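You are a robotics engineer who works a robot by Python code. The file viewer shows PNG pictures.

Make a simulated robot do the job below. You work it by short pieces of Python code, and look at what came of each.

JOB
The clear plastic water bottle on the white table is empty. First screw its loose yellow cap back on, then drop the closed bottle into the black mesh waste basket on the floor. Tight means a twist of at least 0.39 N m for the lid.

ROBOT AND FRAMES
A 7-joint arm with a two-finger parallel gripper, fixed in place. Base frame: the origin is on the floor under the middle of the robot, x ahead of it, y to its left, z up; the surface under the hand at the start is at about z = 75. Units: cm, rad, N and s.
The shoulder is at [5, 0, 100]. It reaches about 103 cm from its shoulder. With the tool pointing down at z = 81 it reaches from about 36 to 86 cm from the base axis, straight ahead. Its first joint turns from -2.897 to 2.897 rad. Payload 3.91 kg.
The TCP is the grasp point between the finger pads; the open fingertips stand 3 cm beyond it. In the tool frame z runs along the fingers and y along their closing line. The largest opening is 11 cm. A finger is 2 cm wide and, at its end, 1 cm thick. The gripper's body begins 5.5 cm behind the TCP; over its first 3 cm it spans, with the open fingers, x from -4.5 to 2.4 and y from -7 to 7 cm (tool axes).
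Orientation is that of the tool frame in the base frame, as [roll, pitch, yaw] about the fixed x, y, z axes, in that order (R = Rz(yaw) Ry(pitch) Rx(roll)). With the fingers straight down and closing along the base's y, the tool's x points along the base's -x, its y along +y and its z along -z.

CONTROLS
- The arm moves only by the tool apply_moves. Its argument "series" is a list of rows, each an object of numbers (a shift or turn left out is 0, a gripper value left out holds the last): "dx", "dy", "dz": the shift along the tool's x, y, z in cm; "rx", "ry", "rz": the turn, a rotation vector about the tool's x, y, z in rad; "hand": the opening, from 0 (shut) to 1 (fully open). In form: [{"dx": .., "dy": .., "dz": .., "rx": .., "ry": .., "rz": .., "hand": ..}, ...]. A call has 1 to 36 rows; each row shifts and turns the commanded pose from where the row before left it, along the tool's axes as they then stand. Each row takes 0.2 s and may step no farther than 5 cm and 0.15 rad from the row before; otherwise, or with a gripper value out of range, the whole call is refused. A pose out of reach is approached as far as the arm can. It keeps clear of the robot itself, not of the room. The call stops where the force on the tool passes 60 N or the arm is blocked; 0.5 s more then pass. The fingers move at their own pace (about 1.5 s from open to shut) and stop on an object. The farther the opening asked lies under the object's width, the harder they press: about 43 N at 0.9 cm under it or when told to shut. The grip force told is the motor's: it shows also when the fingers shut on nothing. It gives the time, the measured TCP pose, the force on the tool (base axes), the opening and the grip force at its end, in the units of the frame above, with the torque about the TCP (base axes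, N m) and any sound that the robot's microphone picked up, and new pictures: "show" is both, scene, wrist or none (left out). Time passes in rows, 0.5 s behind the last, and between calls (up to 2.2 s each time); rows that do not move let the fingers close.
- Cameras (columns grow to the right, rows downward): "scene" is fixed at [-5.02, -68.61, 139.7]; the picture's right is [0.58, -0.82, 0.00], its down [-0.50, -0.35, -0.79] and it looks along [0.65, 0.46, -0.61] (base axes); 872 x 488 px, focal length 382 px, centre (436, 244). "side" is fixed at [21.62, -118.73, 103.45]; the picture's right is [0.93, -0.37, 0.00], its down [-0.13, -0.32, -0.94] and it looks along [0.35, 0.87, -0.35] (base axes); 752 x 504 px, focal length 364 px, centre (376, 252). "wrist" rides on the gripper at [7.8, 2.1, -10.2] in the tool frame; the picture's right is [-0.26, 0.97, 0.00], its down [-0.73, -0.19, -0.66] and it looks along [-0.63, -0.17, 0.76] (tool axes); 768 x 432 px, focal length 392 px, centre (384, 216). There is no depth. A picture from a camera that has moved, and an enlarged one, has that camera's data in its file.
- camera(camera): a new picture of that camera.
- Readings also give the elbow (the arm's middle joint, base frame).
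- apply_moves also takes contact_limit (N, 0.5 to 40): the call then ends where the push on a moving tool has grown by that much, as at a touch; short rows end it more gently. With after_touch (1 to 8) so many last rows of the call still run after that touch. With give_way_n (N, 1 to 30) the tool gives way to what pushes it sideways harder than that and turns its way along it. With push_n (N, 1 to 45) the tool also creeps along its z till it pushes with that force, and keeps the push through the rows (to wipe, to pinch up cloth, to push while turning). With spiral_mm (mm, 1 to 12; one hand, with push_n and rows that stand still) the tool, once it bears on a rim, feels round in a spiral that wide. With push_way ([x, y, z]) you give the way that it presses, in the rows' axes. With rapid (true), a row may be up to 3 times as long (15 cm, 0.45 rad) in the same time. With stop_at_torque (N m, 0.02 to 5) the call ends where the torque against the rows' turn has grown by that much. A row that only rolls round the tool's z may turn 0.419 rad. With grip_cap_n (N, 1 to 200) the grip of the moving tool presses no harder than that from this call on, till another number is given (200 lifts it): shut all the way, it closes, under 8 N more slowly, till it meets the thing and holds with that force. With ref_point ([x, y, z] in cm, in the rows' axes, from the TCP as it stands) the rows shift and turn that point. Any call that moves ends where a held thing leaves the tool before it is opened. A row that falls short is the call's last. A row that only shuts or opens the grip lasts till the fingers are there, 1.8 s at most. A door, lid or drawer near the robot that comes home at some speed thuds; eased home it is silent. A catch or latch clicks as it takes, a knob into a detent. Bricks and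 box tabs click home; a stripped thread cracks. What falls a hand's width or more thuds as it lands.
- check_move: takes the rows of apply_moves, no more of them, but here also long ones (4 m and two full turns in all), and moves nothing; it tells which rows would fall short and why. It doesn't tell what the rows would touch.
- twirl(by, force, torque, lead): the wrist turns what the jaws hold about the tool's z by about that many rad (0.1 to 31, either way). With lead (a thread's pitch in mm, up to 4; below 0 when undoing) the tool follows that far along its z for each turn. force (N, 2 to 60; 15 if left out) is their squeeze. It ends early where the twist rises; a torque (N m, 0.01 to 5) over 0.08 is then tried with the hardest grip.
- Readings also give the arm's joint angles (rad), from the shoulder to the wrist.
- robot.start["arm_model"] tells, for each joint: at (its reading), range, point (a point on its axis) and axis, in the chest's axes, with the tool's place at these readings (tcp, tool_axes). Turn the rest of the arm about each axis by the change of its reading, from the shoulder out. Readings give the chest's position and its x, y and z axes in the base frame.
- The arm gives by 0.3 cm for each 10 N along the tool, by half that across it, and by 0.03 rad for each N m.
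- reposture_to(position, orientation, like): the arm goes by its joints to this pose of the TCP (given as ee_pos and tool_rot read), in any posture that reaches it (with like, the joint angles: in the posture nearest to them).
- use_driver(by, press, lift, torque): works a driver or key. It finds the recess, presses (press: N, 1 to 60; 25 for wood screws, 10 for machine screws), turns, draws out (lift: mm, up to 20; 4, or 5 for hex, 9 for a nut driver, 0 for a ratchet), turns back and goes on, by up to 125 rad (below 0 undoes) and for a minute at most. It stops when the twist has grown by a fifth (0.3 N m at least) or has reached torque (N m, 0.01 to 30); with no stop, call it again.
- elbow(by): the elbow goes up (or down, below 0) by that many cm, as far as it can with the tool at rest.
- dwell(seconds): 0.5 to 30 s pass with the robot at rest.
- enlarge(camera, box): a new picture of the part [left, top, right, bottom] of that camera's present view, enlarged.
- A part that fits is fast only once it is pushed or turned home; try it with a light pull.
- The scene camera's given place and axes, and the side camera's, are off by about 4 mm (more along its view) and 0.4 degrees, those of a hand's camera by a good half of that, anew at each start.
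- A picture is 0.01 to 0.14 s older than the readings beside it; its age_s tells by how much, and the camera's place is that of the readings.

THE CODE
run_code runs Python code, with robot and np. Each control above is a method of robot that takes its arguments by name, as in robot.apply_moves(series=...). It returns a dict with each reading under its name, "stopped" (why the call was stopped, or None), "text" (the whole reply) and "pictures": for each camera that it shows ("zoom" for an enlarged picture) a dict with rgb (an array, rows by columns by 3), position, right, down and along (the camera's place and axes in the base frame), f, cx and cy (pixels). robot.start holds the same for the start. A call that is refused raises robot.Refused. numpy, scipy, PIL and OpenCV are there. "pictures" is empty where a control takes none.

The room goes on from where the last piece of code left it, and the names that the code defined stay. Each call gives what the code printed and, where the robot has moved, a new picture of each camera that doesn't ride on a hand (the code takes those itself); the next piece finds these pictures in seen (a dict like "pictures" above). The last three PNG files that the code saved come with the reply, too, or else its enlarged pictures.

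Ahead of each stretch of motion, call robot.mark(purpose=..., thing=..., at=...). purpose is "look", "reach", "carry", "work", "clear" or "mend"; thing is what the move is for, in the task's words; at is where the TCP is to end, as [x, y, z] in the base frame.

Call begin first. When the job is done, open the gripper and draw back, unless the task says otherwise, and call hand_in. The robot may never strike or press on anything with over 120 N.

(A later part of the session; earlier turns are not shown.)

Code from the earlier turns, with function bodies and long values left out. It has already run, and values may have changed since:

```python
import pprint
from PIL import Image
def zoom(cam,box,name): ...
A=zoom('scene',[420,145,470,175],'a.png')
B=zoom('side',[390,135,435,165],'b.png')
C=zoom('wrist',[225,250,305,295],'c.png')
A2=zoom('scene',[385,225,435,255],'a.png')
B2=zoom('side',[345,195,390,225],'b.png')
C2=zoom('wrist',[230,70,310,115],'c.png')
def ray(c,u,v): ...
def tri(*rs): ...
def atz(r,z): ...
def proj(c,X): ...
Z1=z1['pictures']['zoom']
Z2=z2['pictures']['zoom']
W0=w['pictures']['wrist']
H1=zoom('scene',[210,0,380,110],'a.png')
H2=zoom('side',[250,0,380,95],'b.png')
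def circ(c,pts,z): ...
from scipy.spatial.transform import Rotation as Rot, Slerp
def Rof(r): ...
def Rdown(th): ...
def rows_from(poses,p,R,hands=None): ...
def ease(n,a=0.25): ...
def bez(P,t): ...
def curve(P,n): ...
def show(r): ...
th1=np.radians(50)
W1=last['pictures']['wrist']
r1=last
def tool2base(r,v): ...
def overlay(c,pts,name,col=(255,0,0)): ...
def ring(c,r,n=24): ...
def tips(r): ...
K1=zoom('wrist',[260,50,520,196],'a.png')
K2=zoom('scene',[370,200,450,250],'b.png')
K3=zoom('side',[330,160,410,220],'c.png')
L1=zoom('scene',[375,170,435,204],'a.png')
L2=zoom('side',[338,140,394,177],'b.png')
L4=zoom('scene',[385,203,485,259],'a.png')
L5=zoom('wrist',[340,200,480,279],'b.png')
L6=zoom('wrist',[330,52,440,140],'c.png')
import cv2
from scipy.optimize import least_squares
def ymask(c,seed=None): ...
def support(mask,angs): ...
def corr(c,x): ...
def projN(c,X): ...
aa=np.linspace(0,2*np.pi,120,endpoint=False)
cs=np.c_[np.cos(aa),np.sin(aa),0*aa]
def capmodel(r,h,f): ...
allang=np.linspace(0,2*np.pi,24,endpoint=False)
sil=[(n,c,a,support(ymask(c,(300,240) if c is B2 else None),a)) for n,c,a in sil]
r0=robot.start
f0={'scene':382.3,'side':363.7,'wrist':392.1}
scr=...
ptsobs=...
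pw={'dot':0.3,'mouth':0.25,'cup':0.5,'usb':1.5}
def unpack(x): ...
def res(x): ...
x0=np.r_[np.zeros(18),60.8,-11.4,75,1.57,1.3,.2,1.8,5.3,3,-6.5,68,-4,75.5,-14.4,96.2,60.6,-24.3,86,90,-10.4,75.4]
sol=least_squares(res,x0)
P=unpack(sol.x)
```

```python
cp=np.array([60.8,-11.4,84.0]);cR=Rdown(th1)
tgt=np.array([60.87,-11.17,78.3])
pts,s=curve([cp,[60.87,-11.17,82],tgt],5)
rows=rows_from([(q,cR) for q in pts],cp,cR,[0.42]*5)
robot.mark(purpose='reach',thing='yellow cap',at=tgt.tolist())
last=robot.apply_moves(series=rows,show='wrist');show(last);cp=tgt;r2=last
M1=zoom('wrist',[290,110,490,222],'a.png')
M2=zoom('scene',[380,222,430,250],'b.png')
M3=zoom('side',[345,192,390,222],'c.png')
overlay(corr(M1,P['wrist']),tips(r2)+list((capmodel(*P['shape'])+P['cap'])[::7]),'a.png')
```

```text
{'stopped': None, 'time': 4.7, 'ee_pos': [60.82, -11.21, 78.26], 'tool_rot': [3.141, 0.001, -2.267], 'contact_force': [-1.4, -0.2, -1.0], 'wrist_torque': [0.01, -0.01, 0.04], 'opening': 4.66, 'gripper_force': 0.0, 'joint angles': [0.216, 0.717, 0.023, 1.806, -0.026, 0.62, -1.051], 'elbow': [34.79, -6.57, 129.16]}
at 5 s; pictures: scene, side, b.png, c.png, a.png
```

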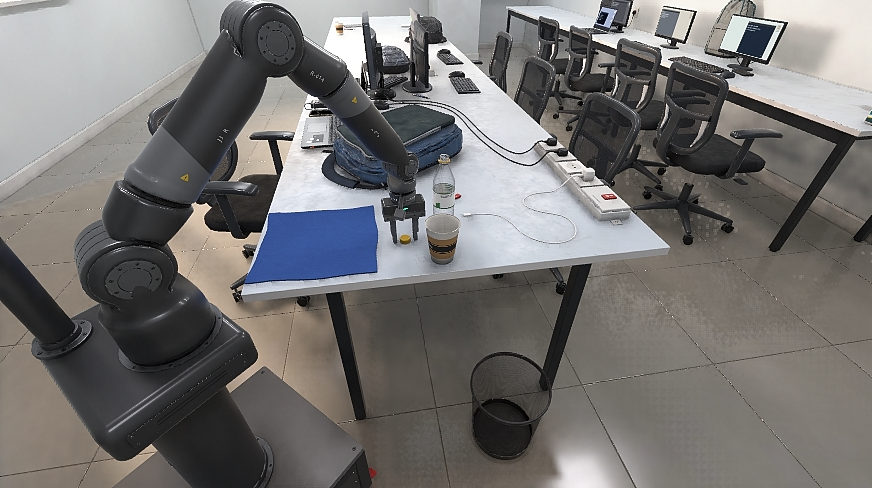

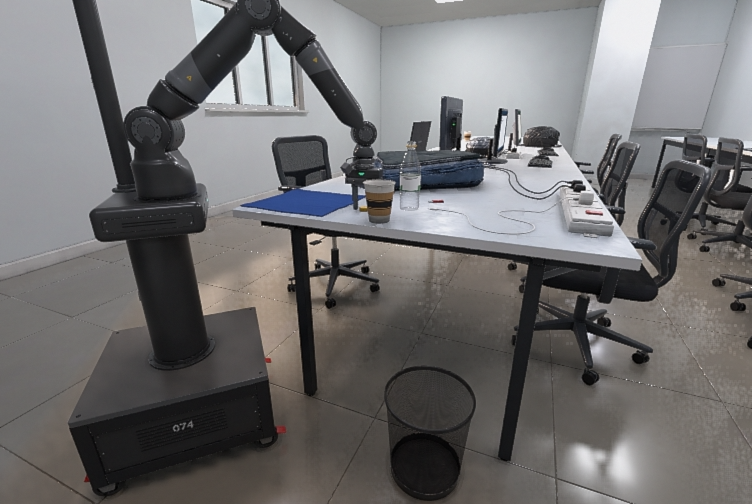

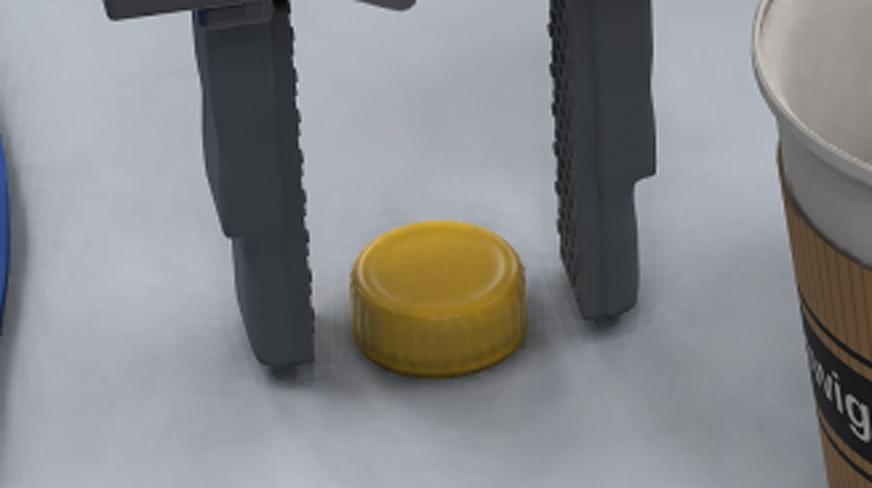

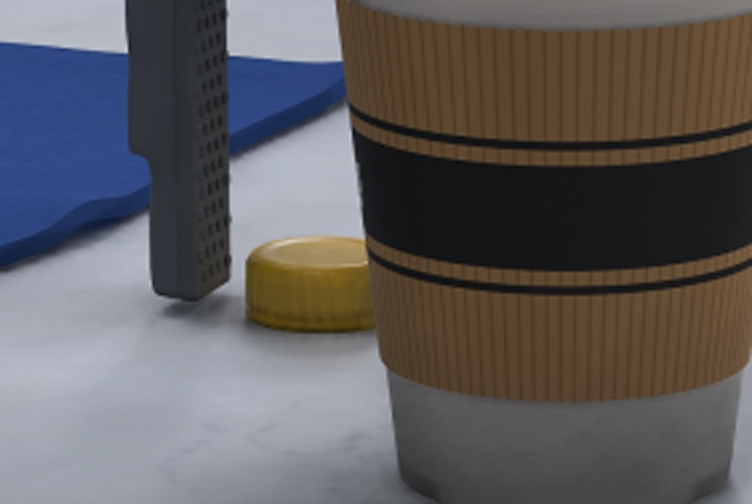

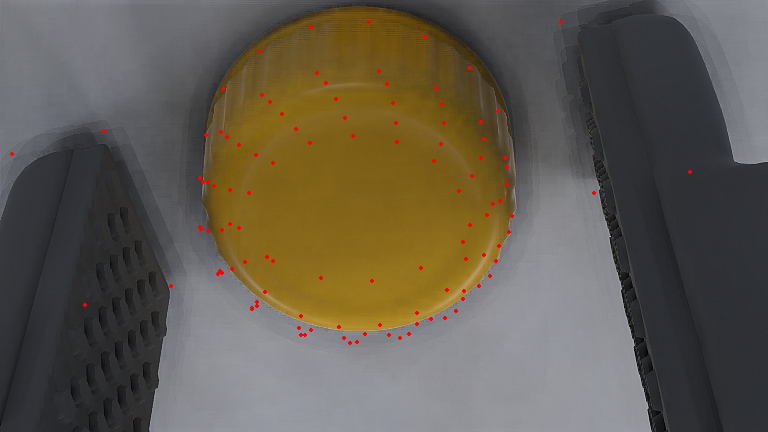

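```python
M1b=zoom('wrist',[280,95,500,219],'a.png')
sil.append(('wrist',M1b,allang,support(ymask(M1b),allang)))
sol=least_squares(res,sol.x);P=unpack(sol.x);pprint.pprint(P);print(sol.cost,len(sol.fun))
print(unpack(np.sqrt(np.diag(np.linalg.inv(sol.jac.T@sol.jac)))))
print('cap in tool',Rof(r2).T@(P['cap']-r2['ee_pos']))
overlay(corr(M1b,P['wrist']),tips(r2)+list((capmodel(*P['shape'])+P['cap'])[::7]),'a.png')
overlay(corr(M2,P['scene']),tips(r2)+list((capmodel(*P['shape'])+P['cap'])[::7]),'b.png')
overlay(corr(M3,P['side']),tips(r2)+list((capmodel(*P['shape'])+P['cap'])[::7]),'c.png')
```

```text
{'cap': array([ 61.009, -10.859,  74.294]),
 'cup': array([ 60.896, -23.783,  85.688]),
 'dot': array([68.883, -1.305, 74.294]),
 'mouth': array([ 75.876, -13.876,  95.526]),
 'scene': array([ 0.178, -0.876,  0.51 , -0.003, -0.003,  0.003]),
 'scr': array([ 1.935,  4.601,  2.528, -6.097]),
 'shape': array([1.596, 1.602, 0.725]),
 'side': array([ 0.015, -0.119, -0.478, -0.007, -0.002,  0.009]),
 'usb': array([90.38 , -9.519, 74.524]),
 'wrist': array([ 0.021, -0.15 ,  0.254,  0.006,  0.012, -0.003])}
77.86851206770791 176
{'scene': array([0.214, 0.219, 0.201, 0.002, 0.002, 0.002]), 'side': array([0.27 , 0.27 , 0.327, 0.003, 0.002, 0.003]), 'wrist': array([0.022, 0.12 , 0.154, 0.001, 0.001, 0.002]), 'cap': array([0.036, 0.054, 0.175]), 'shape': array([0.009, 0.088, 0.136]), 'scr': array([0.084, 0.022, 0.016, 0.174]), 'dot': array([0.039, 0.05 , 0.175]), 'mouth': array([0.067, 0.063, 0.184]), 'cup': array([0.192, 0.224, 0.222]), 'usb': array([0.381, 0.255, 0.419])}
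cap in tool [-0.387  0.078  3.966]
at 5 s; pictures: a.png, b.png, c.png
```

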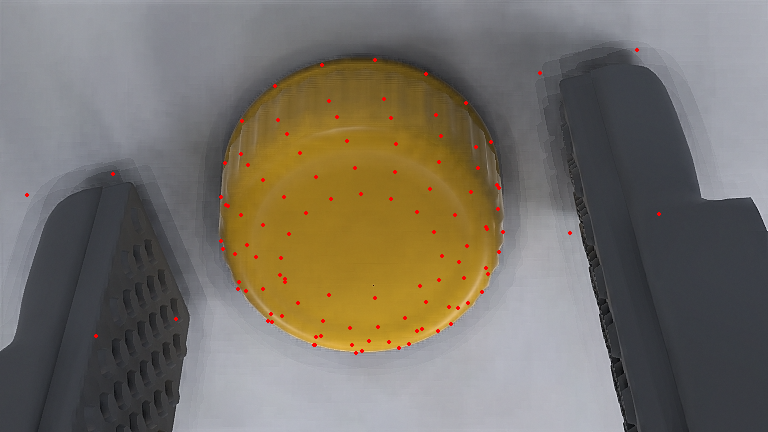

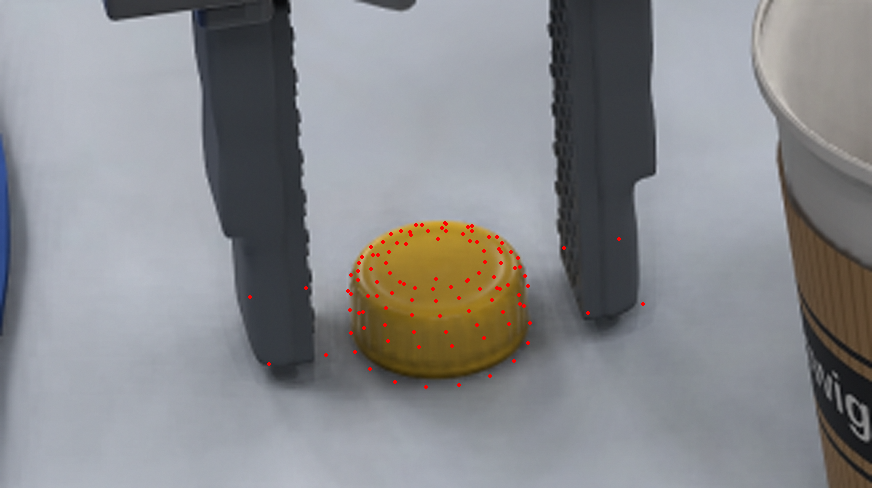

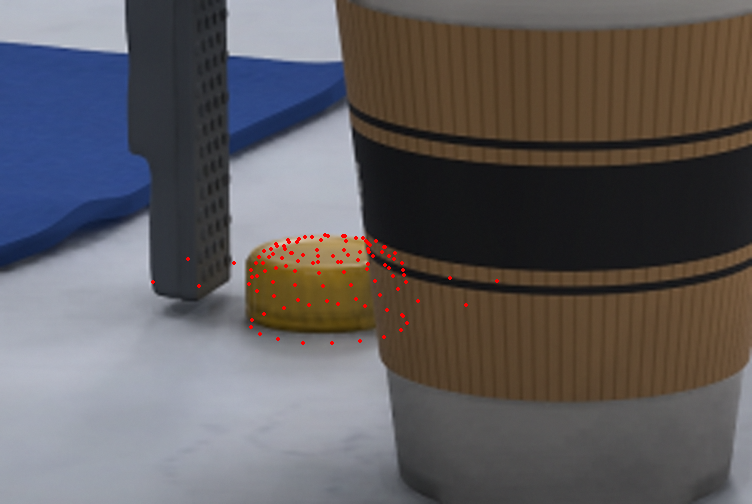

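```python
print(M1b['position'],tool2base(r2,[7.8,2.1,-10.2]),L6['position'],tool2base(r1,[7.8,2.1,-10.2]))
states=[r0,r1,r2]
# camera in tool frame (mean over states)
def cam_in_tool(c,r):
    R=Rof(r);return R.T@(c['position']-np.array(r['ee_pos'])),R.T@np.c_[c['right'],c['down'],c['along']]
for c,r in((W0,r0),(L6,r1),(M1b,r2)): print(*cam_in_tool(c,r))
```

```text
[ 54.26 -15.82  88.51] [ 54.205 -15.86   88.453] [ 54.32 -16.    94.21] [ 54.199 -16.02   94.127]
[  7.861   2.133 -10.239] [[-0.257 -0.729 -0.634]
 [ 0.966 -0.194 -0.168]
 [-0.    -0.656  0.755]]
[  7.707   2.021 -10.283] [[-0.258 -0.728 -0.635]
 [ 0.966 -0.195 -0.17 ]
 [-0.    -0.658  0.753]]
[  7.734   2.083 -10.257] [[-0.26  -0.73  -0.633]
 [ 0.966 -0.196 -0.17 ]
 [ 0.    -0.655  0.756]]
at 5 s; pictures: none, as the robot has not moved
```

```python
Mp=np.array([7.77,2.08,-10.25]);MB=np.mean([cam_in_tool(c,r)[1] for c,r in((W0,r0),(L6,r1),(M1b,r2))],0)
U,_,Vt=np.linalg.svd(MB);MB=U@Vt
def pose_est(r,c=None):
    p=np.array(r['ee_pos']);R=Rof(r)
    if c is not None:
        R2=np.c_[c['right'],c['down'],c['along']]@MB.T
        R=Rot.from_matrix(np.array([R,R2])).mean().as_matrix()
        p=(p+c['position']-R@Mp)/2
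    return p,R
ST=[pose_est(r0,W0),pose_est(r1,L6),pose_est(r2,M1b)];OP=[r0['opening'],r1['opening'],r2['opening']]
def pose(P,i):
    p,R=ST[i];e=P['st'][6*i:6*i+6];return p+e[:3],Rot.from_rotvec(e[3:]).as_matrix()@R
def cam(P,n,c,i):
    if n!='wrist': return corr(c,P[n])
    p,R=pose(P,i);d=dict(c);d['position']=p+R@Mp;d['right'],d['down'],d['along']=(R@MB).T
    return corr(d,P[n])
SIL=[(n,c,i,a,sv) for (n,c,a,sv),i in zip(sil,[0,0,1,0,2])]
SCR=[('wrist',W1,1,scr[0][3]),('scene',L1,1,scr[1][3]),('side',L2,1,scr[2][3]),('scene',H1,0,scr[3][3])]
# fingertip inner corners: (sign x, sign y)
TIP=[('scene',M2,2,{(1,1):(313,361),(1,-1):(587,319)}),('scene',K2,1,{(1,1):(287,266),(1,-1):(490,238)}),
     ('side',M3,2,{(1,1):(195,300),(-1,1):(230,280)}),('side',K3,1,{(1,1):(245,274),(-1,1):(264,263)}),
     ('wrist',M1b,2,{(1,-1):(131,182),(-1,-1):(188,318),(1,1):(560,78)}),('wrist',K1,1,{(1,-1):(137,295),(-1,-1):(188,407),(1,1):(570,193)}),
     ('side',H2,0,{(1,1):(334,440),(-1,1):(366,440)}),('scene',H1,0,{(1,1):(398,413),(-1,1):(430,405)})]
PTS={'dot':[('scene',K2,1,(314,176)),('wrist',L5,1,(486,290)),('wrist',W0,0,(352,125.5))],
        'mouth':[('scene',A,0,(427,184)),('side',B,0,(360,120)),('wrist',C,0,(360,300))],
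        'cup':[('scene',L4,1,(503,180)),('side',K3,1,(455,189))],
        'usb':[('scene',Z1,0,(500,196)),('side',Z2,0,(585,324)),('wrist',W0,0,(345,238))]}
def unpack2(x):
    d=unpack(x);d['tip']=x[39:43];d['st']=x[43:];return d
def res2(x,extra=None):
    P=unpack2(x);R_=[]
    for n,s in(('scene',1),('side',1),('wrist',.55)):
        R_+=list(P[n][:3]/(np.array([.3,.3,.5])*s))+list(P[n][3:]/(0.006*s))
    R_+=list((P['st'].reshape(-1,6)/[.04,.04,.04,.0015,.0015,.0015]).ravel())
    M=capmodel(*P['shape'])+P['cap']
    for n,c,i,a,sv in SIL:
        uv=projN(cam(P,n,c,i),M);R_+=list(((uv@np.c_[np.cos(a),np.sin(a)].T).max(0)-sv)*f0[n]/c['f']/(0.5 if n=='wrist' else 0.2))
    sx,yo,yi,sz=P['scr'];S=np.array([[sx,-yo,sz],[sx,-yi,sz],[sx,yi,sz],[sx,yo,sz]])
    for n,c,i,o in SCR:
        p,R=pose(P,i);cc=cam(P,n,c,i)
        for k,uv in o.items(): R_+=list((projN(cc,p+R@S[k])[0]-uv)*f0[n]/c['f']/(1.0 if n=='wrist' else 0.2))
    tw,tx,td,tz=P['tip']
    for n,c,i,o in TIP:
        p,R=pose(P,i);cc=cam(P,n,c,i)
        for (a,b),uv in o.items(): R_+=list((projN(cc,p+R@[tx+a*tw,b*(OP[i]/2+td),tz])[0]-uv)*f0[n]/c['f']/(1.5 if n=='wrist' else 0.3))
    R_+=[tx/0.05,(tz-2.95)/0.1]
    for k,o in PTS.items():
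        for n,c,i,uv in o: R_+=list((projN(cam(P,n,c,i),P[k])[0]-uv)*f0[n]/c['f']/pw[k])
    R_.append((P['cap'][2]-75)/0.5)
    return np.array(R_)
x0b=np.r_[x0,0.9,0,0.1,2.95,np.zeros(18)]
sol=least_squares(res2,x0b,x_scale='jac');P=unpack2(sol.x);pprint.pprint(P);print(sol.cost,len(sol.fun))
print(unpack2(np.sqrt(np.diag(np.linalg.inv(sol.jac.T@sol.jac)))))
p,R=pose(P,2);print('cap in tool',R.T@(P['cap']-p))
overlay(cam(P,'wrist',M1b,2),tips(r2)+list((capmodel(*P['shape'])+P['cap'])[::7]),'a.png')
```

```text
{'cap': array([ 60.797, -11.252,  74.997]),
 'cup': array([ 60.709, -24.06 ,  86.11 ]),
 'dot': array([68.649, -1.871, 74.997]),
 'mouth': array([ 75.532, -14.269,  96.189]),
 'scene': array([-0.068, -0.135, -0.092,  0.006,  0.001, -0.001]),
 'scr': array([ 2.29 ,  4.597,  2.529, -6.432]),
 'shape': array([1.549, 1.387, 0.394]),
 'side': array([-0.02 ,  0.012, -0.127, -0.002, -0.001,  0.001]),
 'st': array([ 0.006,  0.008, -0.004,  0.001,  0.   ,  0.001, -0.028, -0.004,
       -0.022,  0.   , -0.   , -0.   ,  0.023, -0.005,  0.024, -0.   ,
       -0.   ,  0.   ]),
 'tip': array([ 0.976, -0.007,  0.1  ,  2.947]),
 'usb': array([ 89.948, -10.082,  75.485]),
 'wrist': array([-0.029, -0.145, -0.167,  0.   ,  0.002, -0.001])}
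15.770523375206679 232
{'scene': array([0.212, 0.216, 0.16 , 0.002, 0.002, 0.002]), 'side': array([0.248, 0.236, 0.257, 0.002, 0.002, 0.002]), 'wrist': array([0.022, 0.068, 0.086, 0.002, 0.002, 0.002]), 'cap': array([0.047, 0.05 , 0.1  ]), 'shape': array([0.01 , 0.068, 0.113]), 'scr': array([0.057, 0.021, 0.016, 0.089]), 'dot': array([0.063, 0.062, 0.1  ]), 'mouth': array([0.072, 0.066, 0.106]), 'cup': array([0.19 , 0.217, 0.171]), 'usb': array([0.38 , 0.257, 0.382]), 'tip': array([0.024, 0.045, 0.022, 0.087]), 'st': array([0.037, 0.038, 0.038, 0.001, 0.001, 0.001, 0.028, 0.029, 0.031,
       0.001, 0.001, 0.001, 0.03 , 0.029, 0.033, 0.001, 0.001, 0.001])}
cap in tool [0.072 0.01  3.287]
at 5 s; pictures: a.png
```

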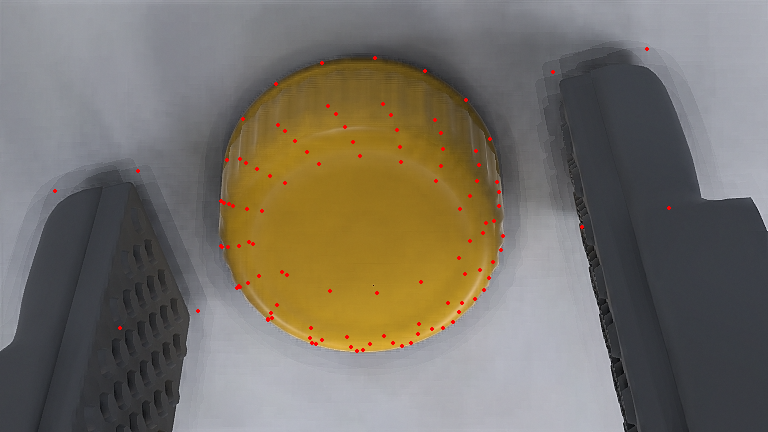

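```python
robot.mark(purpose='reach',thing='yellow cap',at=[60.83,-11.22,78.15])
last=robot.apply_moves(series=[dict(dx=0.06,dz=0.15,hand=0.36),dict(hand=0.0)],show='wrist');show(last);r3=last
cp=cp+cR@np.array([0.06,0,0.15])
N1=zoom('wrist',[280,95,500,219],'a.png')
N2=zoom('scene',[380,222,430,250],'b.png')
def fitcap_tool(c,shape,z=None,angs=allang):
    cc=dict(c);cc['position']=Mp;cc['right'],cc['down'],cc['along']=MB.T;cc=corr(cc,P['wrist'])
    sv=support(ymask(c),angs);M=capmodel(*shape)*[1,1,-1]
    f=lambda x:(projN(cc,M+[x[0],x[1],x[2] if z is None else z])@np.c_[np.cos(angs),np.sin(angs)].T).max(0)-sv
    s=least_squares(f,[0,0,3.2]);return s.x,np.round(s.fun,1)
print(fitcap_tool(M1b,P['shape']));print(fitcap_tool(N1,P['shape']));print(fitcap_tool(N1,P['shape'],3.14))
```

```text
{'stopped': None, 'time': 5.8, 'ee_pos': [60.79, -11.4, 78.14], 'tool_rot': [3.141, -0.001, -2.267], 'contact_force': [-0.2, -0.2, 0.1], 'wrist_torque': [-0.02, 0.02, -0.01], 'opening': 3.03, 'gripper_force': 43.0, 'joint angles': [0.216, 0.717, 0.023, 1.81, -0.026, 0.616, -1.052], 'elbow': [34.79, -6.57, 129.16]}
(array([0.067, 0.009, 3.296]), array([ 3.2,  0.4, -0.1, -0.4, -1.3, -1.1, -0.8, -0.5, -0.3,  1. ,  1.2,
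        1.4,  2.2, -1.5, -1.4, -0.7, -0.4, -0.4,  0.4, -0.1, -0.1, -0. ,
        0.2, -0.9]))
(array([-0.032, -0.012,  3.135]), array([ 5.2,  0.8, -0.6, -0.6, -1.4, -0.8, -0.1,  0.4,  0.7, -1.3, -0.6,
        0.8,  1.3, -0.1, -0.2,  0.2,  0.2, -0.2,  0.7, -0.5, -0.6, -1.3,
       -2.8,  0.7]))
(array([-0.035, -0.013,  3.2  ]), array([ 5.1,  0.8, -0.6, -0.7, -1.5, -0.9, -0.1,  0.4,  0.7, -1.3, -0.6,
        0.7,  1.2, -0.1, -0.2,  0.2,  0.1, -0.3,  0.6, -0.6, -0.6, -1.3,
       -2.8,  0.6]))
at 6 s; pictures: scene, side, a.png, b.png
```

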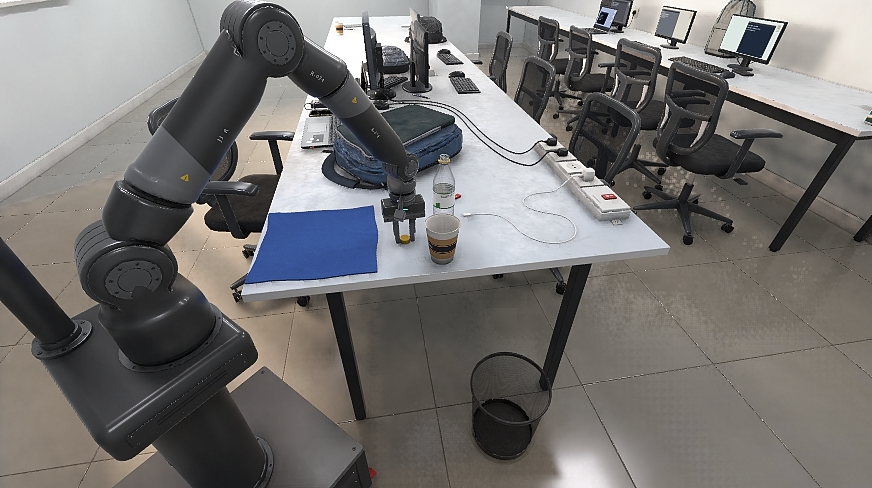

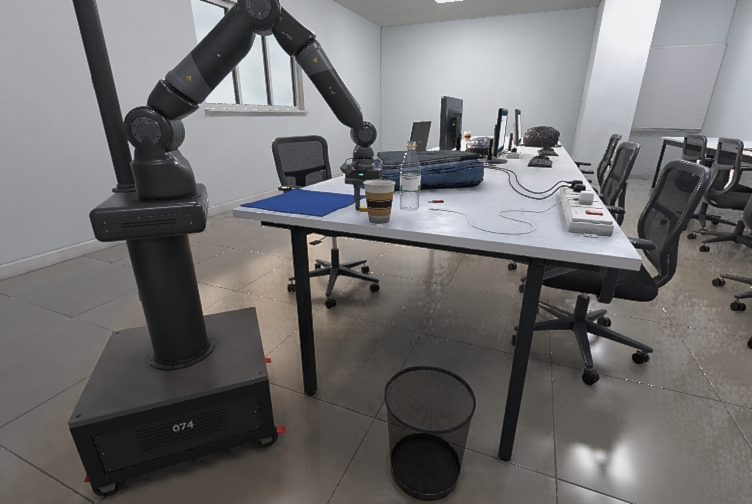

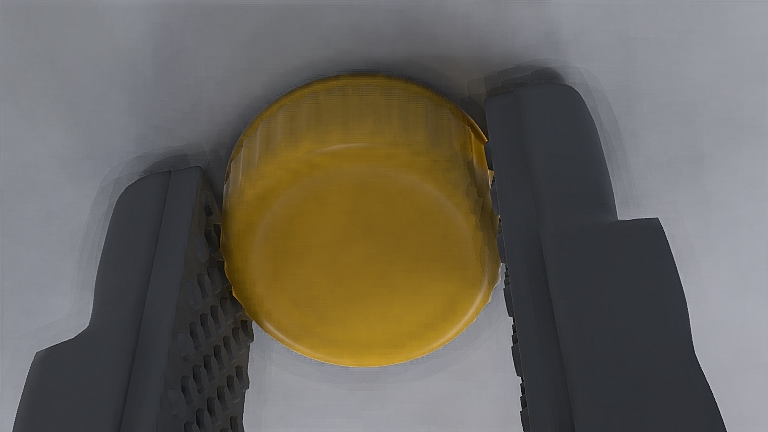

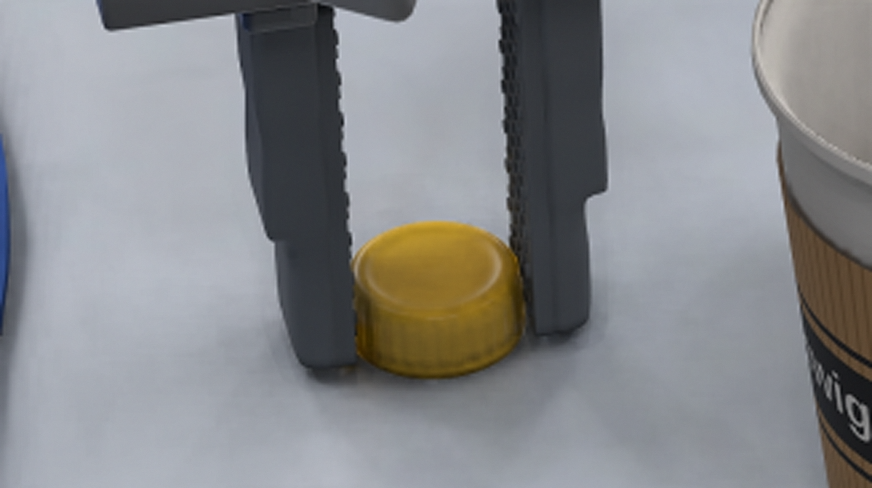

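```python
th2=np.radians(150)
tgt=np.array([75.53,-14.27,100.6])
n=20
pts,s=curve([cp,cp+[0,0,22],[63,-11.7,107],[75.53,-14.27,109],tgt],n)
u=np.clip((np.arange(1,n+1)-3)/(n-4),0,1);u=np.interp(u,np.linspace(0,1,17),np.r_[0,ease(16,0.2)])
poses=[(q,Rdown(th1+(th2-th1)*ui)) for q,ui in zip(pts,u)]
for q,ui in zip(pts,u): print(q,round(np.degrees(th1+(th2-th1)*ui)),round(np.linalg.norm(q[:2]-tgt[:2]),1))
rows=rows_from(poses,cp,cR)
print(max(abs(r['rz']) for r in rows),robot.check_move(series=rows)['text'])
robot.mark(purpose='carry',thing='yellow cap',at=tgt.tolist())
last=robot.apply_moves(series=rows,show='wrist');show(last);r4=last;cp=tgt;cR=Rdown(th2)
O1=zoom('wrist',[260,50,520,196],'a.png')
O2=zoom('scene',[420,138,470,168],'b.png')
O3=zoom('side',[390,128,435,158],'c.png')
```

```text
[ 60.832 -11.216  78.754] 50 15.0
[ 60.837 -11.217  79.842] 50 15.0
[ 60.853 -11.221  81.413] 50 15.0
[ 60.894 -11.23   83.467] 52 14.9
[ 60.982 -11.249  85.882] 57 14.9
[ 61.126 -11.28   88.294] 64 14.7
[ 61.346 -11.327  90.7  ] 71 14.5
[ 61.668 -11.395  93.094] 78 14.2
[ 62.128 -11.493  95.465] 85 13.7
[ 62.775 -11.629  97.788] 93 13.0
[ 63.674 -11.817 100.022] 100 12.1
[ 64.901 -12.074 102.085] 107 10.9
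[ 66.525 -12.411 103.834] 115 9.2
[ 68.551 -12.831 105.065] 122 7.1
[ 70.858 -13.308 105.536] 129 4.8
[ 73.146 -13.78  105.008] 136 2.4
[ 74.659 -14.091 103.685] 143 0.9
[ 75.315 -14.226 102.272] 148 0.2
[ 75.504 -14.265 101.203] 150 0.0
[ 75.53 -14.27 100.6 ] 150 0.0
0.1272801642293041 every row is in reach
{'stopped': None, 'time': 10.3, 'ee_pos': [75.5, -14.25, 100.54], 'tool_rot': [3.137, 0.003, -0.528], 'contact_force': [0.9, 0.4, 0.0], 'wrist_torque': [-0.02, -0.01, 0.04], 'opening': 3.03, 'gripper_force': 43.4, 'joint angles': [0.401, 0.806, 0.407, 1.045, -0.298, 1.346, -2.655], 'elbow': [35.99, -11.34, 126.49]}
at 10 s; pictures: scene, side, a.png, b.png, c.png
```

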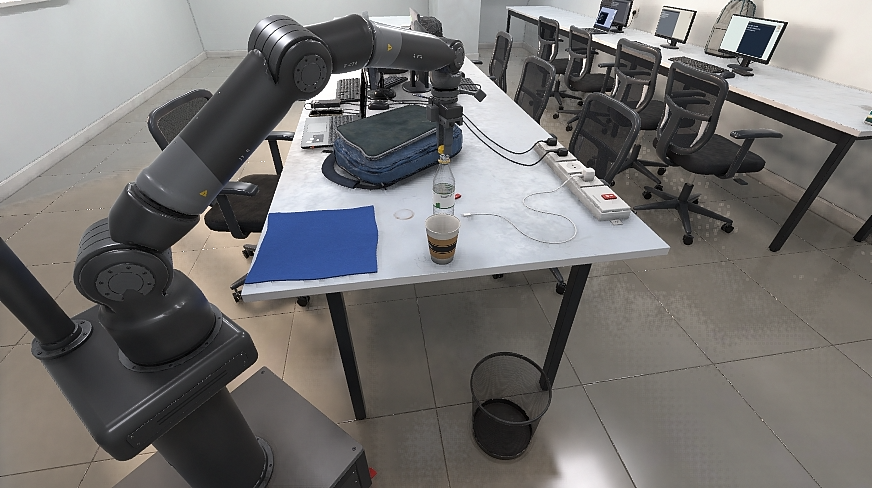

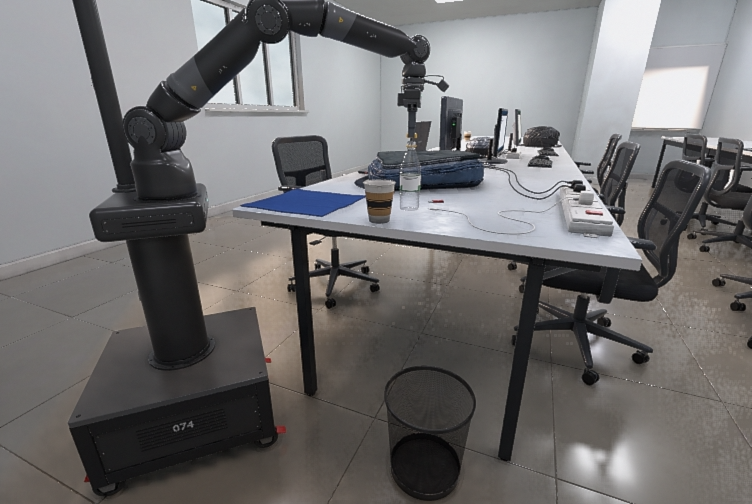

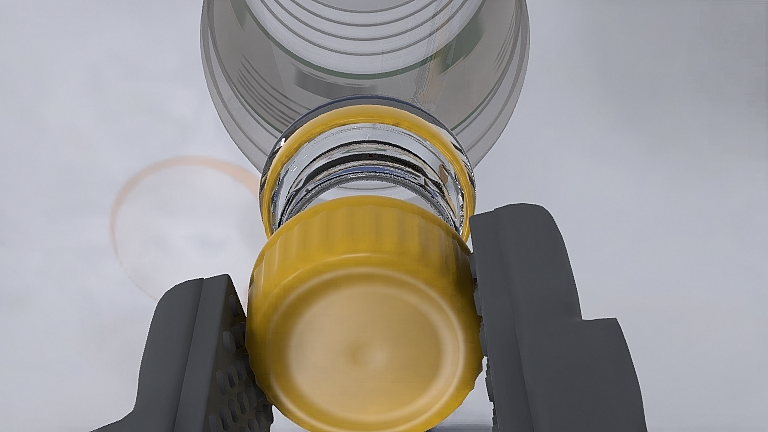

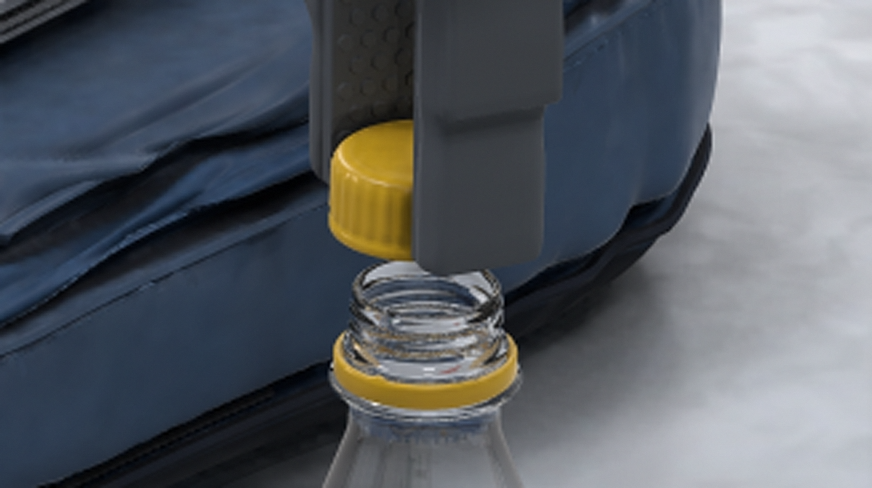

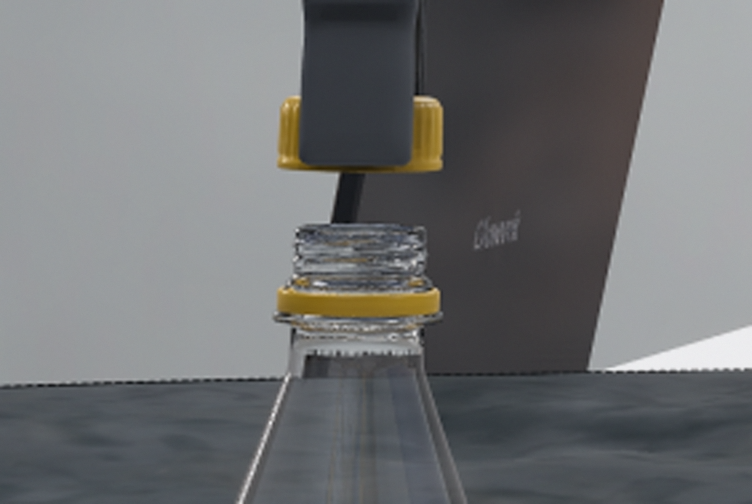

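```python
def camT(c):
    cc=dict(c);cc['position']=Mp;cc['right'],cc['down'],cc['along']=MB.T;return corr(cc,P['wrist'])
p4,R4=pose_est(r4,O1)
capT=np.array([-0.03,-0.01,3.135])
capW=p4+R4@capT;print('cap bottom',capW)
Mc=capmodel(*P['shape'])
def sup(c,M,a): return (projN(c,M)@np.c_[np.cos(a),np.sin(a)].T).max(0)
for nm,c,sc,sr in (('scene',O2,(370,200),(430,396)),('side',O3,(290,140),(360,303))):
    cc=corr(c,P[nm]);a=np.array([np.pi])
    mr=ymask(c,sr);mc=ymask(c,sc)
    ringM=np.vstack([cs*1.55+[0,0,-1.2],cs*1.55+[0,0,-1.65]])+P['mouth']
    a2=np.array([0,np.pi,np.pi/2])
    print(nm,'cap left/bottom resid',support(mc,np.array([np.pi,np.pi/2]))-sup(cc,Mc+capW,np.array([np.pi,np.pi/2])),'ring r/l/b',support(mr,a2)-sup(cc,ringM,a2))
print('side cap right',support(ymask(O3,(430,140)),np.array([0.]))-sup(corr(O3,P['side']),Mc+capW,np.array([0.])))
mm=ymask(O1);a=np.radians(np.arange(180,361,15))
sv=support(mm,a)
s_=least_squares(lambda x:(sup(camT(O1),np.vstack([cs*1.55,cs*1.55+[0,0,-.45]])+x,a)-sv)[2:-2],[0,0,6]);print('ring in tool',s_.x,np.round(s_.fun,1),p4+R4@s_.x)
print('mouth in tool',R4.T@(P['mouth']-p4))
lab0=zoom('side',[385,128,440,215],'a.png');lab0s=zoom('scene',[415,140,475,220],'b.png')
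```

```text
cap bottom [ 75.469 -14.182  97.394]
scene cap left/bottom resid [ 1.03  -2.411] ring r/l/b [  0.733   2.458 -11.778]
side cap left/bottom resid [-0.187 -0.927] ring r/l/b [ -1.043   0.561 -11.086]
side cap right [1.355]
ring in tool [-0.174 -0.008  6.227] [-0.3  0.8 -0.3 -0.3 -0.2 -0.   0.2  0.7 -0.6] [ 75.33  -14.116  94.303]
mouth in tool [0.072 0.03  4.34 ]
at 10 s; pictures: a.png, b.png
```

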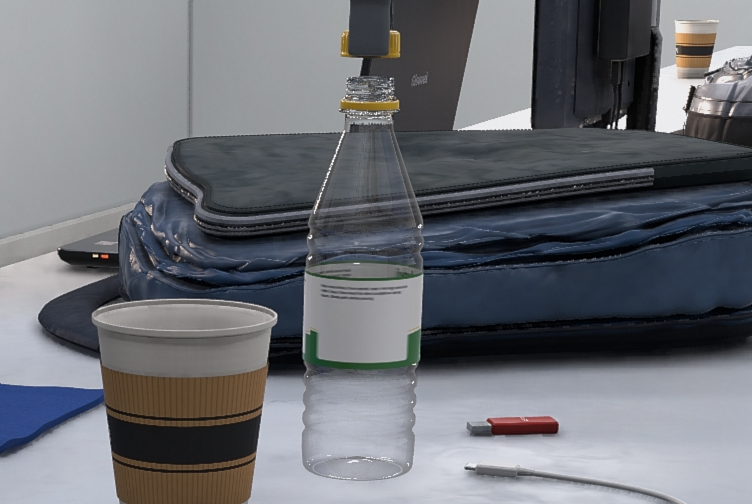

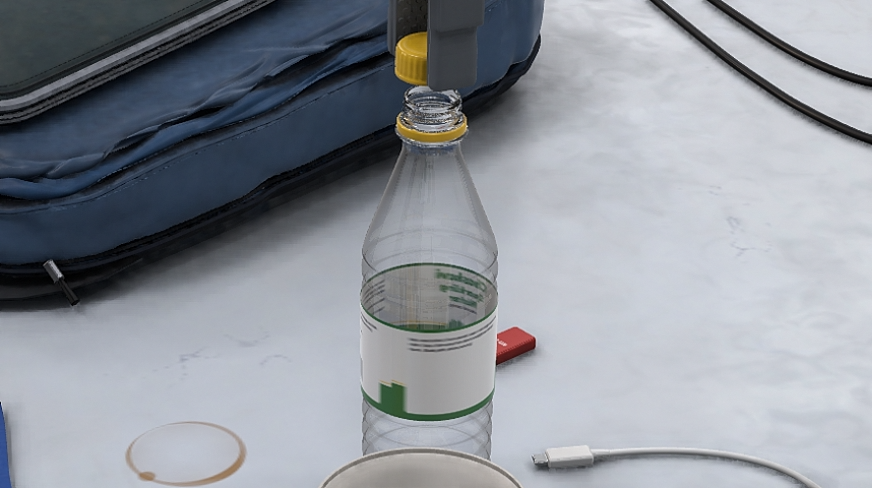

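```python
robot.mark(purpose='carry',thing='yellow cap',at=[75.55,-14.27,98.7])
rows=[dict(dx=0.07,dy=0.04,dz=0.4),dict(dz=0.4)]+[dict(dz=0.2)]*8
last=robot.apply_moves(series=rows,contact_limit=3,show='wrist');print(last['text']);r5=last
Q1=zoom('wrist',[260,50,520,196],'a.png')
Q2=zoom('scene',[420,138,470,168],'b.png')
Q3=zoom('side',[390,128,435,158],'c.png')
```

```text
time: 12.6
ee_pos: [75.56, -14.37, 98.79]
tool_rot: [3.137, 0.003, -0.528]
contact_force: [-0.9, -0.4, 1.7]
wrist_torque: [0.04, -0.02, -0.01]
opening: 3.03
gripper_force: 43.2
joint angles: [0.405, 0.82, 0.405, 1.066, -0.304, 1.314, -2.653]
elbow: [36.15, -11.65, 125.96]
joints allow a turn about the tool's z of: [6.283, -0.524]
chest position: [-0.03, -0.02, 99.99]
chest axes: [[1.0, 0.0, -0.0001], [0.0, 1.0, 0.0], [0.0001, 0.0, 1.0]]
stopped in row 9: the force on the tool changed by as much as was asked; the commanded pose now lies on the row's line, as far along as the tool got
at 13 s; pictures: scene, side, a.png, b.png, c.png
```

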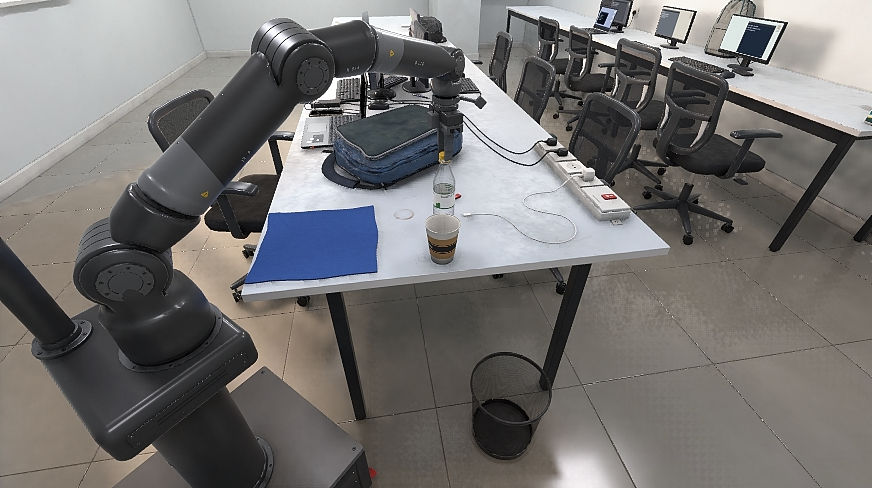

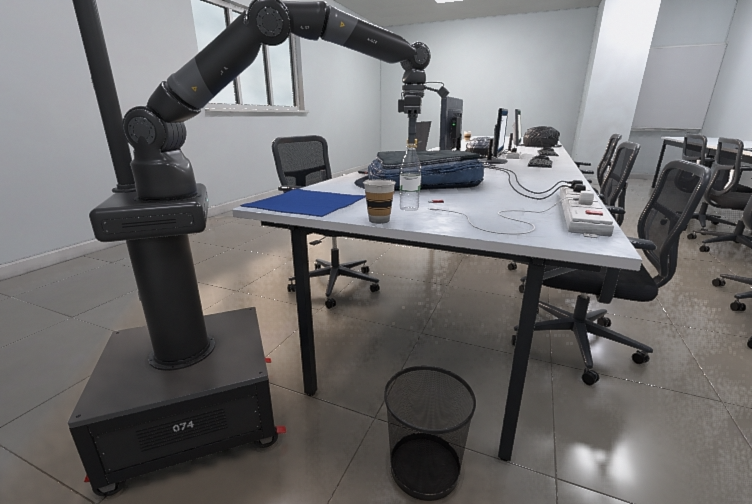

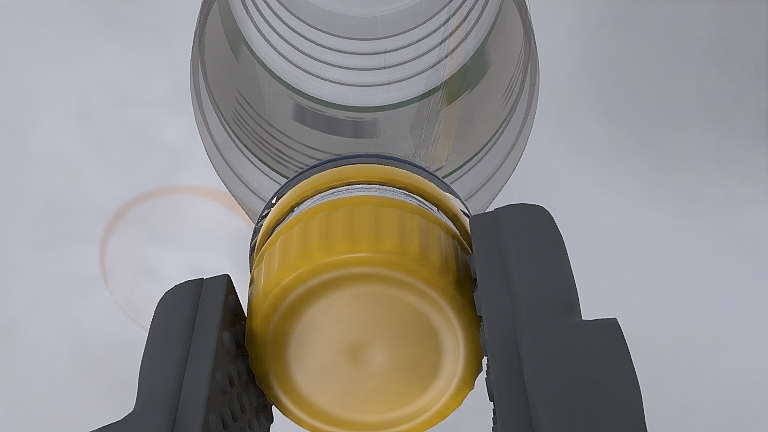

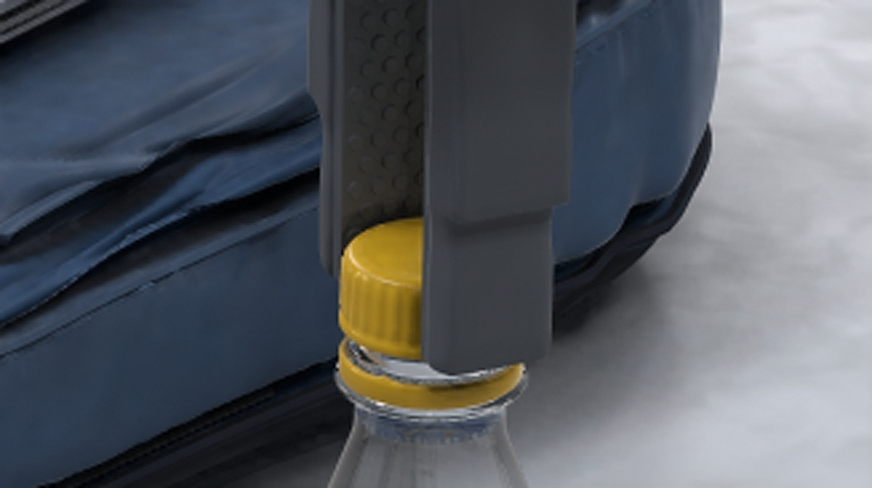

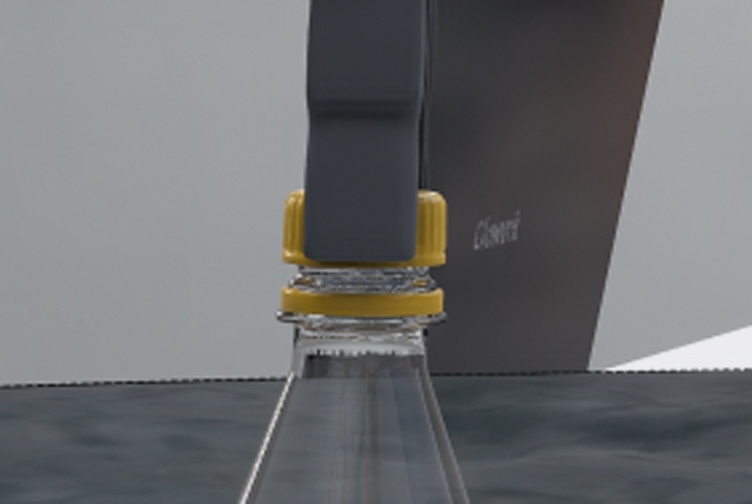

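```python
def pair(name,*ims):
    h=max(i.shape[0] for i in ims);Image.fromarray(np.hstack([np.pad(i,((0,h-i.shape[0]),(0,0),(0,0))) for i in ims])).save(name)
def look():
    a=robot.enlarge(camera='side',box=[385,128,440,215])['pictures']['zoom']
    b=robot.enlarge(camera='scene',box=[415,140,475,220])['pictures']['zoom']
    c=robot.enlarge(camera='side',box=[390,128,435,158])['pictures']['zoom']
    d=robot.enlarge(camera='scene',box=[420,138,470,168])['pictures']['zoom']
    e=robot.enlarge(camera='wrist',box=[260,50,520,196])['pictures']['zoom']
    pair('a.png',lab0['rgb'][:,270:460],a['rgb'][:,270:460],lab0s['rgb'][:,330:530],b['rgb'][:,330:530])
    pair('b.png',c['rgb'][:,200:520],d['rgb'][:,270:600]);Image.fromarray(e['rgb']).save('c.png')
    return a,b,c,d,e
d=cR.T@np.array([0,0.09,0])
robot.mark(purpose='work',thing='yellow cap',at=[75.55,-14.27,98.5])
rows=[dict(dx=float(d[0]),dy=float(d[1])),dict(),dict(rz=0.1),dict(rz=0.2)]+[dict(rz=0.25)]*10
last=robot.apply_moves(series=rows,push_n=15,stop_at_torque=0.25);print(last['text']);r6=last
V6=look()
```

```text
time: 15.8
ee_pos: [75.57, -14.34, 98.54]
tool_rot: [-3.14, -0.004, 2.961]
contact_force: [-0.9, -0.4, 13.8]
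wrist_torque: [0.06, 0.19, 0.04]
opening: 3.03
gripper_force: 43.4
joint angles: [0.122, 0.794, -0.152, 1.072, 0.112, 1.286, -0.08]
elbow: [37.22, -4.73, 126.54]
joints allow a turn about the tool's z of: [3.491, -3.316]
chest position: [-0.06, -0.01, 99.99]
chest axes: [[1.0, 0.0, 0.0003], [0.0, 1.0, -0.0001], [-0.0003, 0.0001, 1.0]]
at 16 s; pictures: scene, side, a.png, b.png, c.png
```

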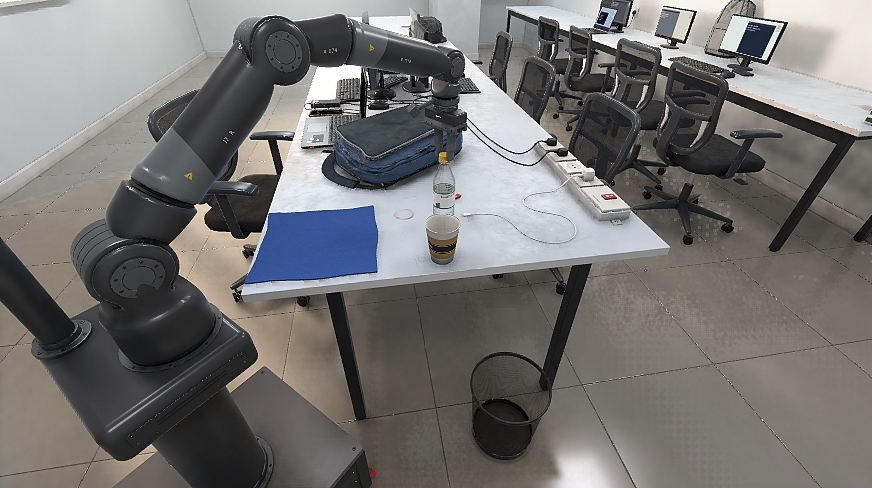

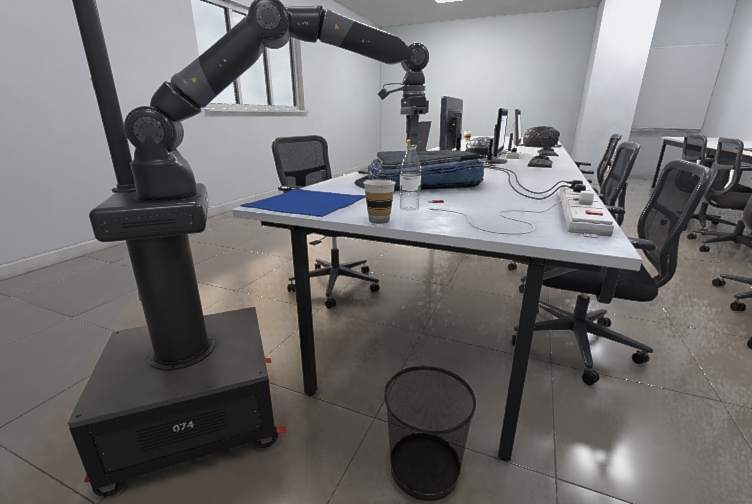

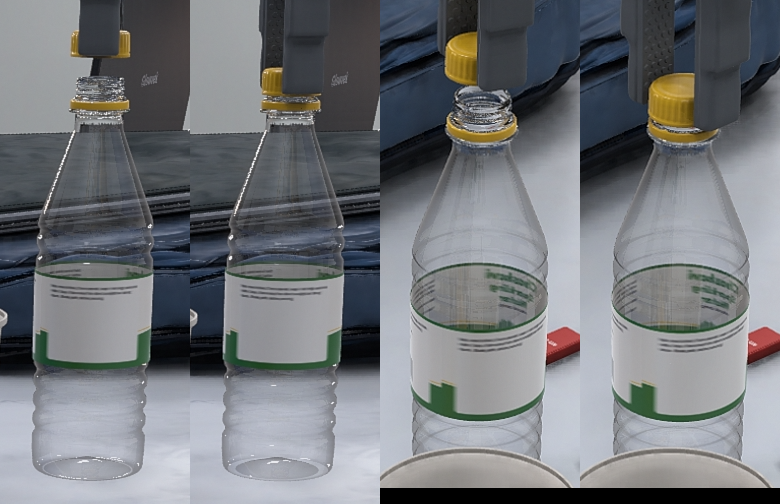

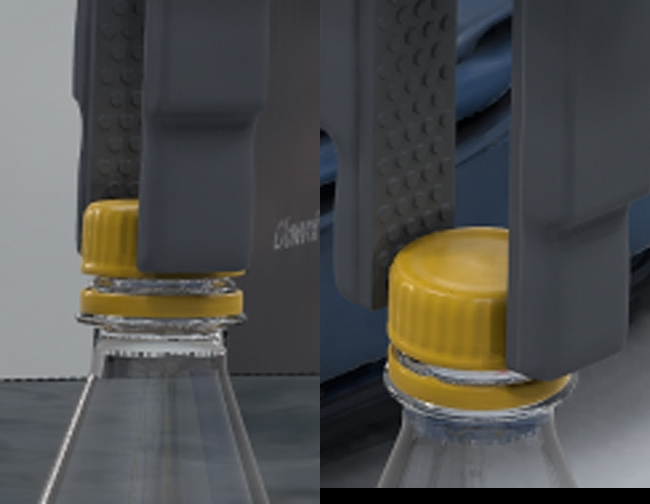

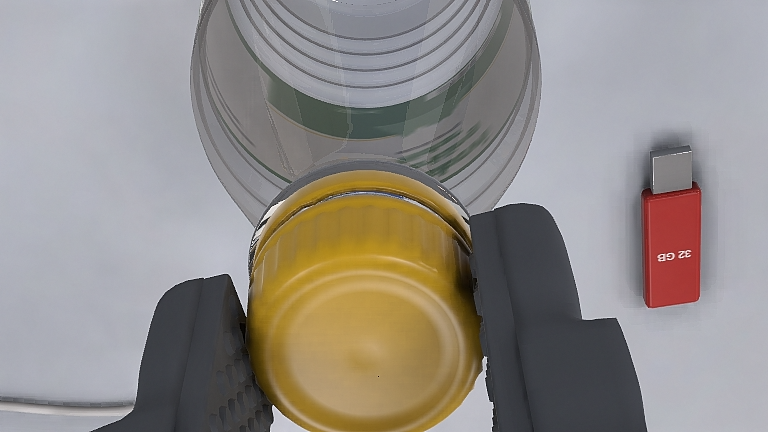

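```python
robot.mark(purpose='work',thing='yellow cap',at=[75.55,-14.3,98.35])
rows=[dict(rz=0.1)]+[dict(rz=0.2)]*15
last=robot.apply_moves(series=rows,push_n=28,stop_at_torque=0.25);print(last['text']);r7=last
V7=look()
```

```text
time: 20.4
ee_pos: [75.46, -14.36, 98.43]
tool_rot: [3.139, -0.003, -0.136]
contact_force: [-1.1, -0.7, 27.0]
wrist_torque: [-0.1, 0.23, 0.16]
opening: 3.03
gripper_force: 42.9
joint angles: [-0.157, 0.894, -0.745, 1.079, 0.571, 1.356, 2.777]
elbow: [39.37, 2.98, 123.7]
joints allow a turn about the tool's z of: [0.349, -6.283]
chest position: [-0.08, -0.01, 99.99]
chest axes: [[1.0, 0.0, 0.0007], [0.0, 1.0, -0.0002], [-0.0007, 0.0002, 1.0]]
at 20 s; pictures: scene, side, a.png, b.png, c.png
```

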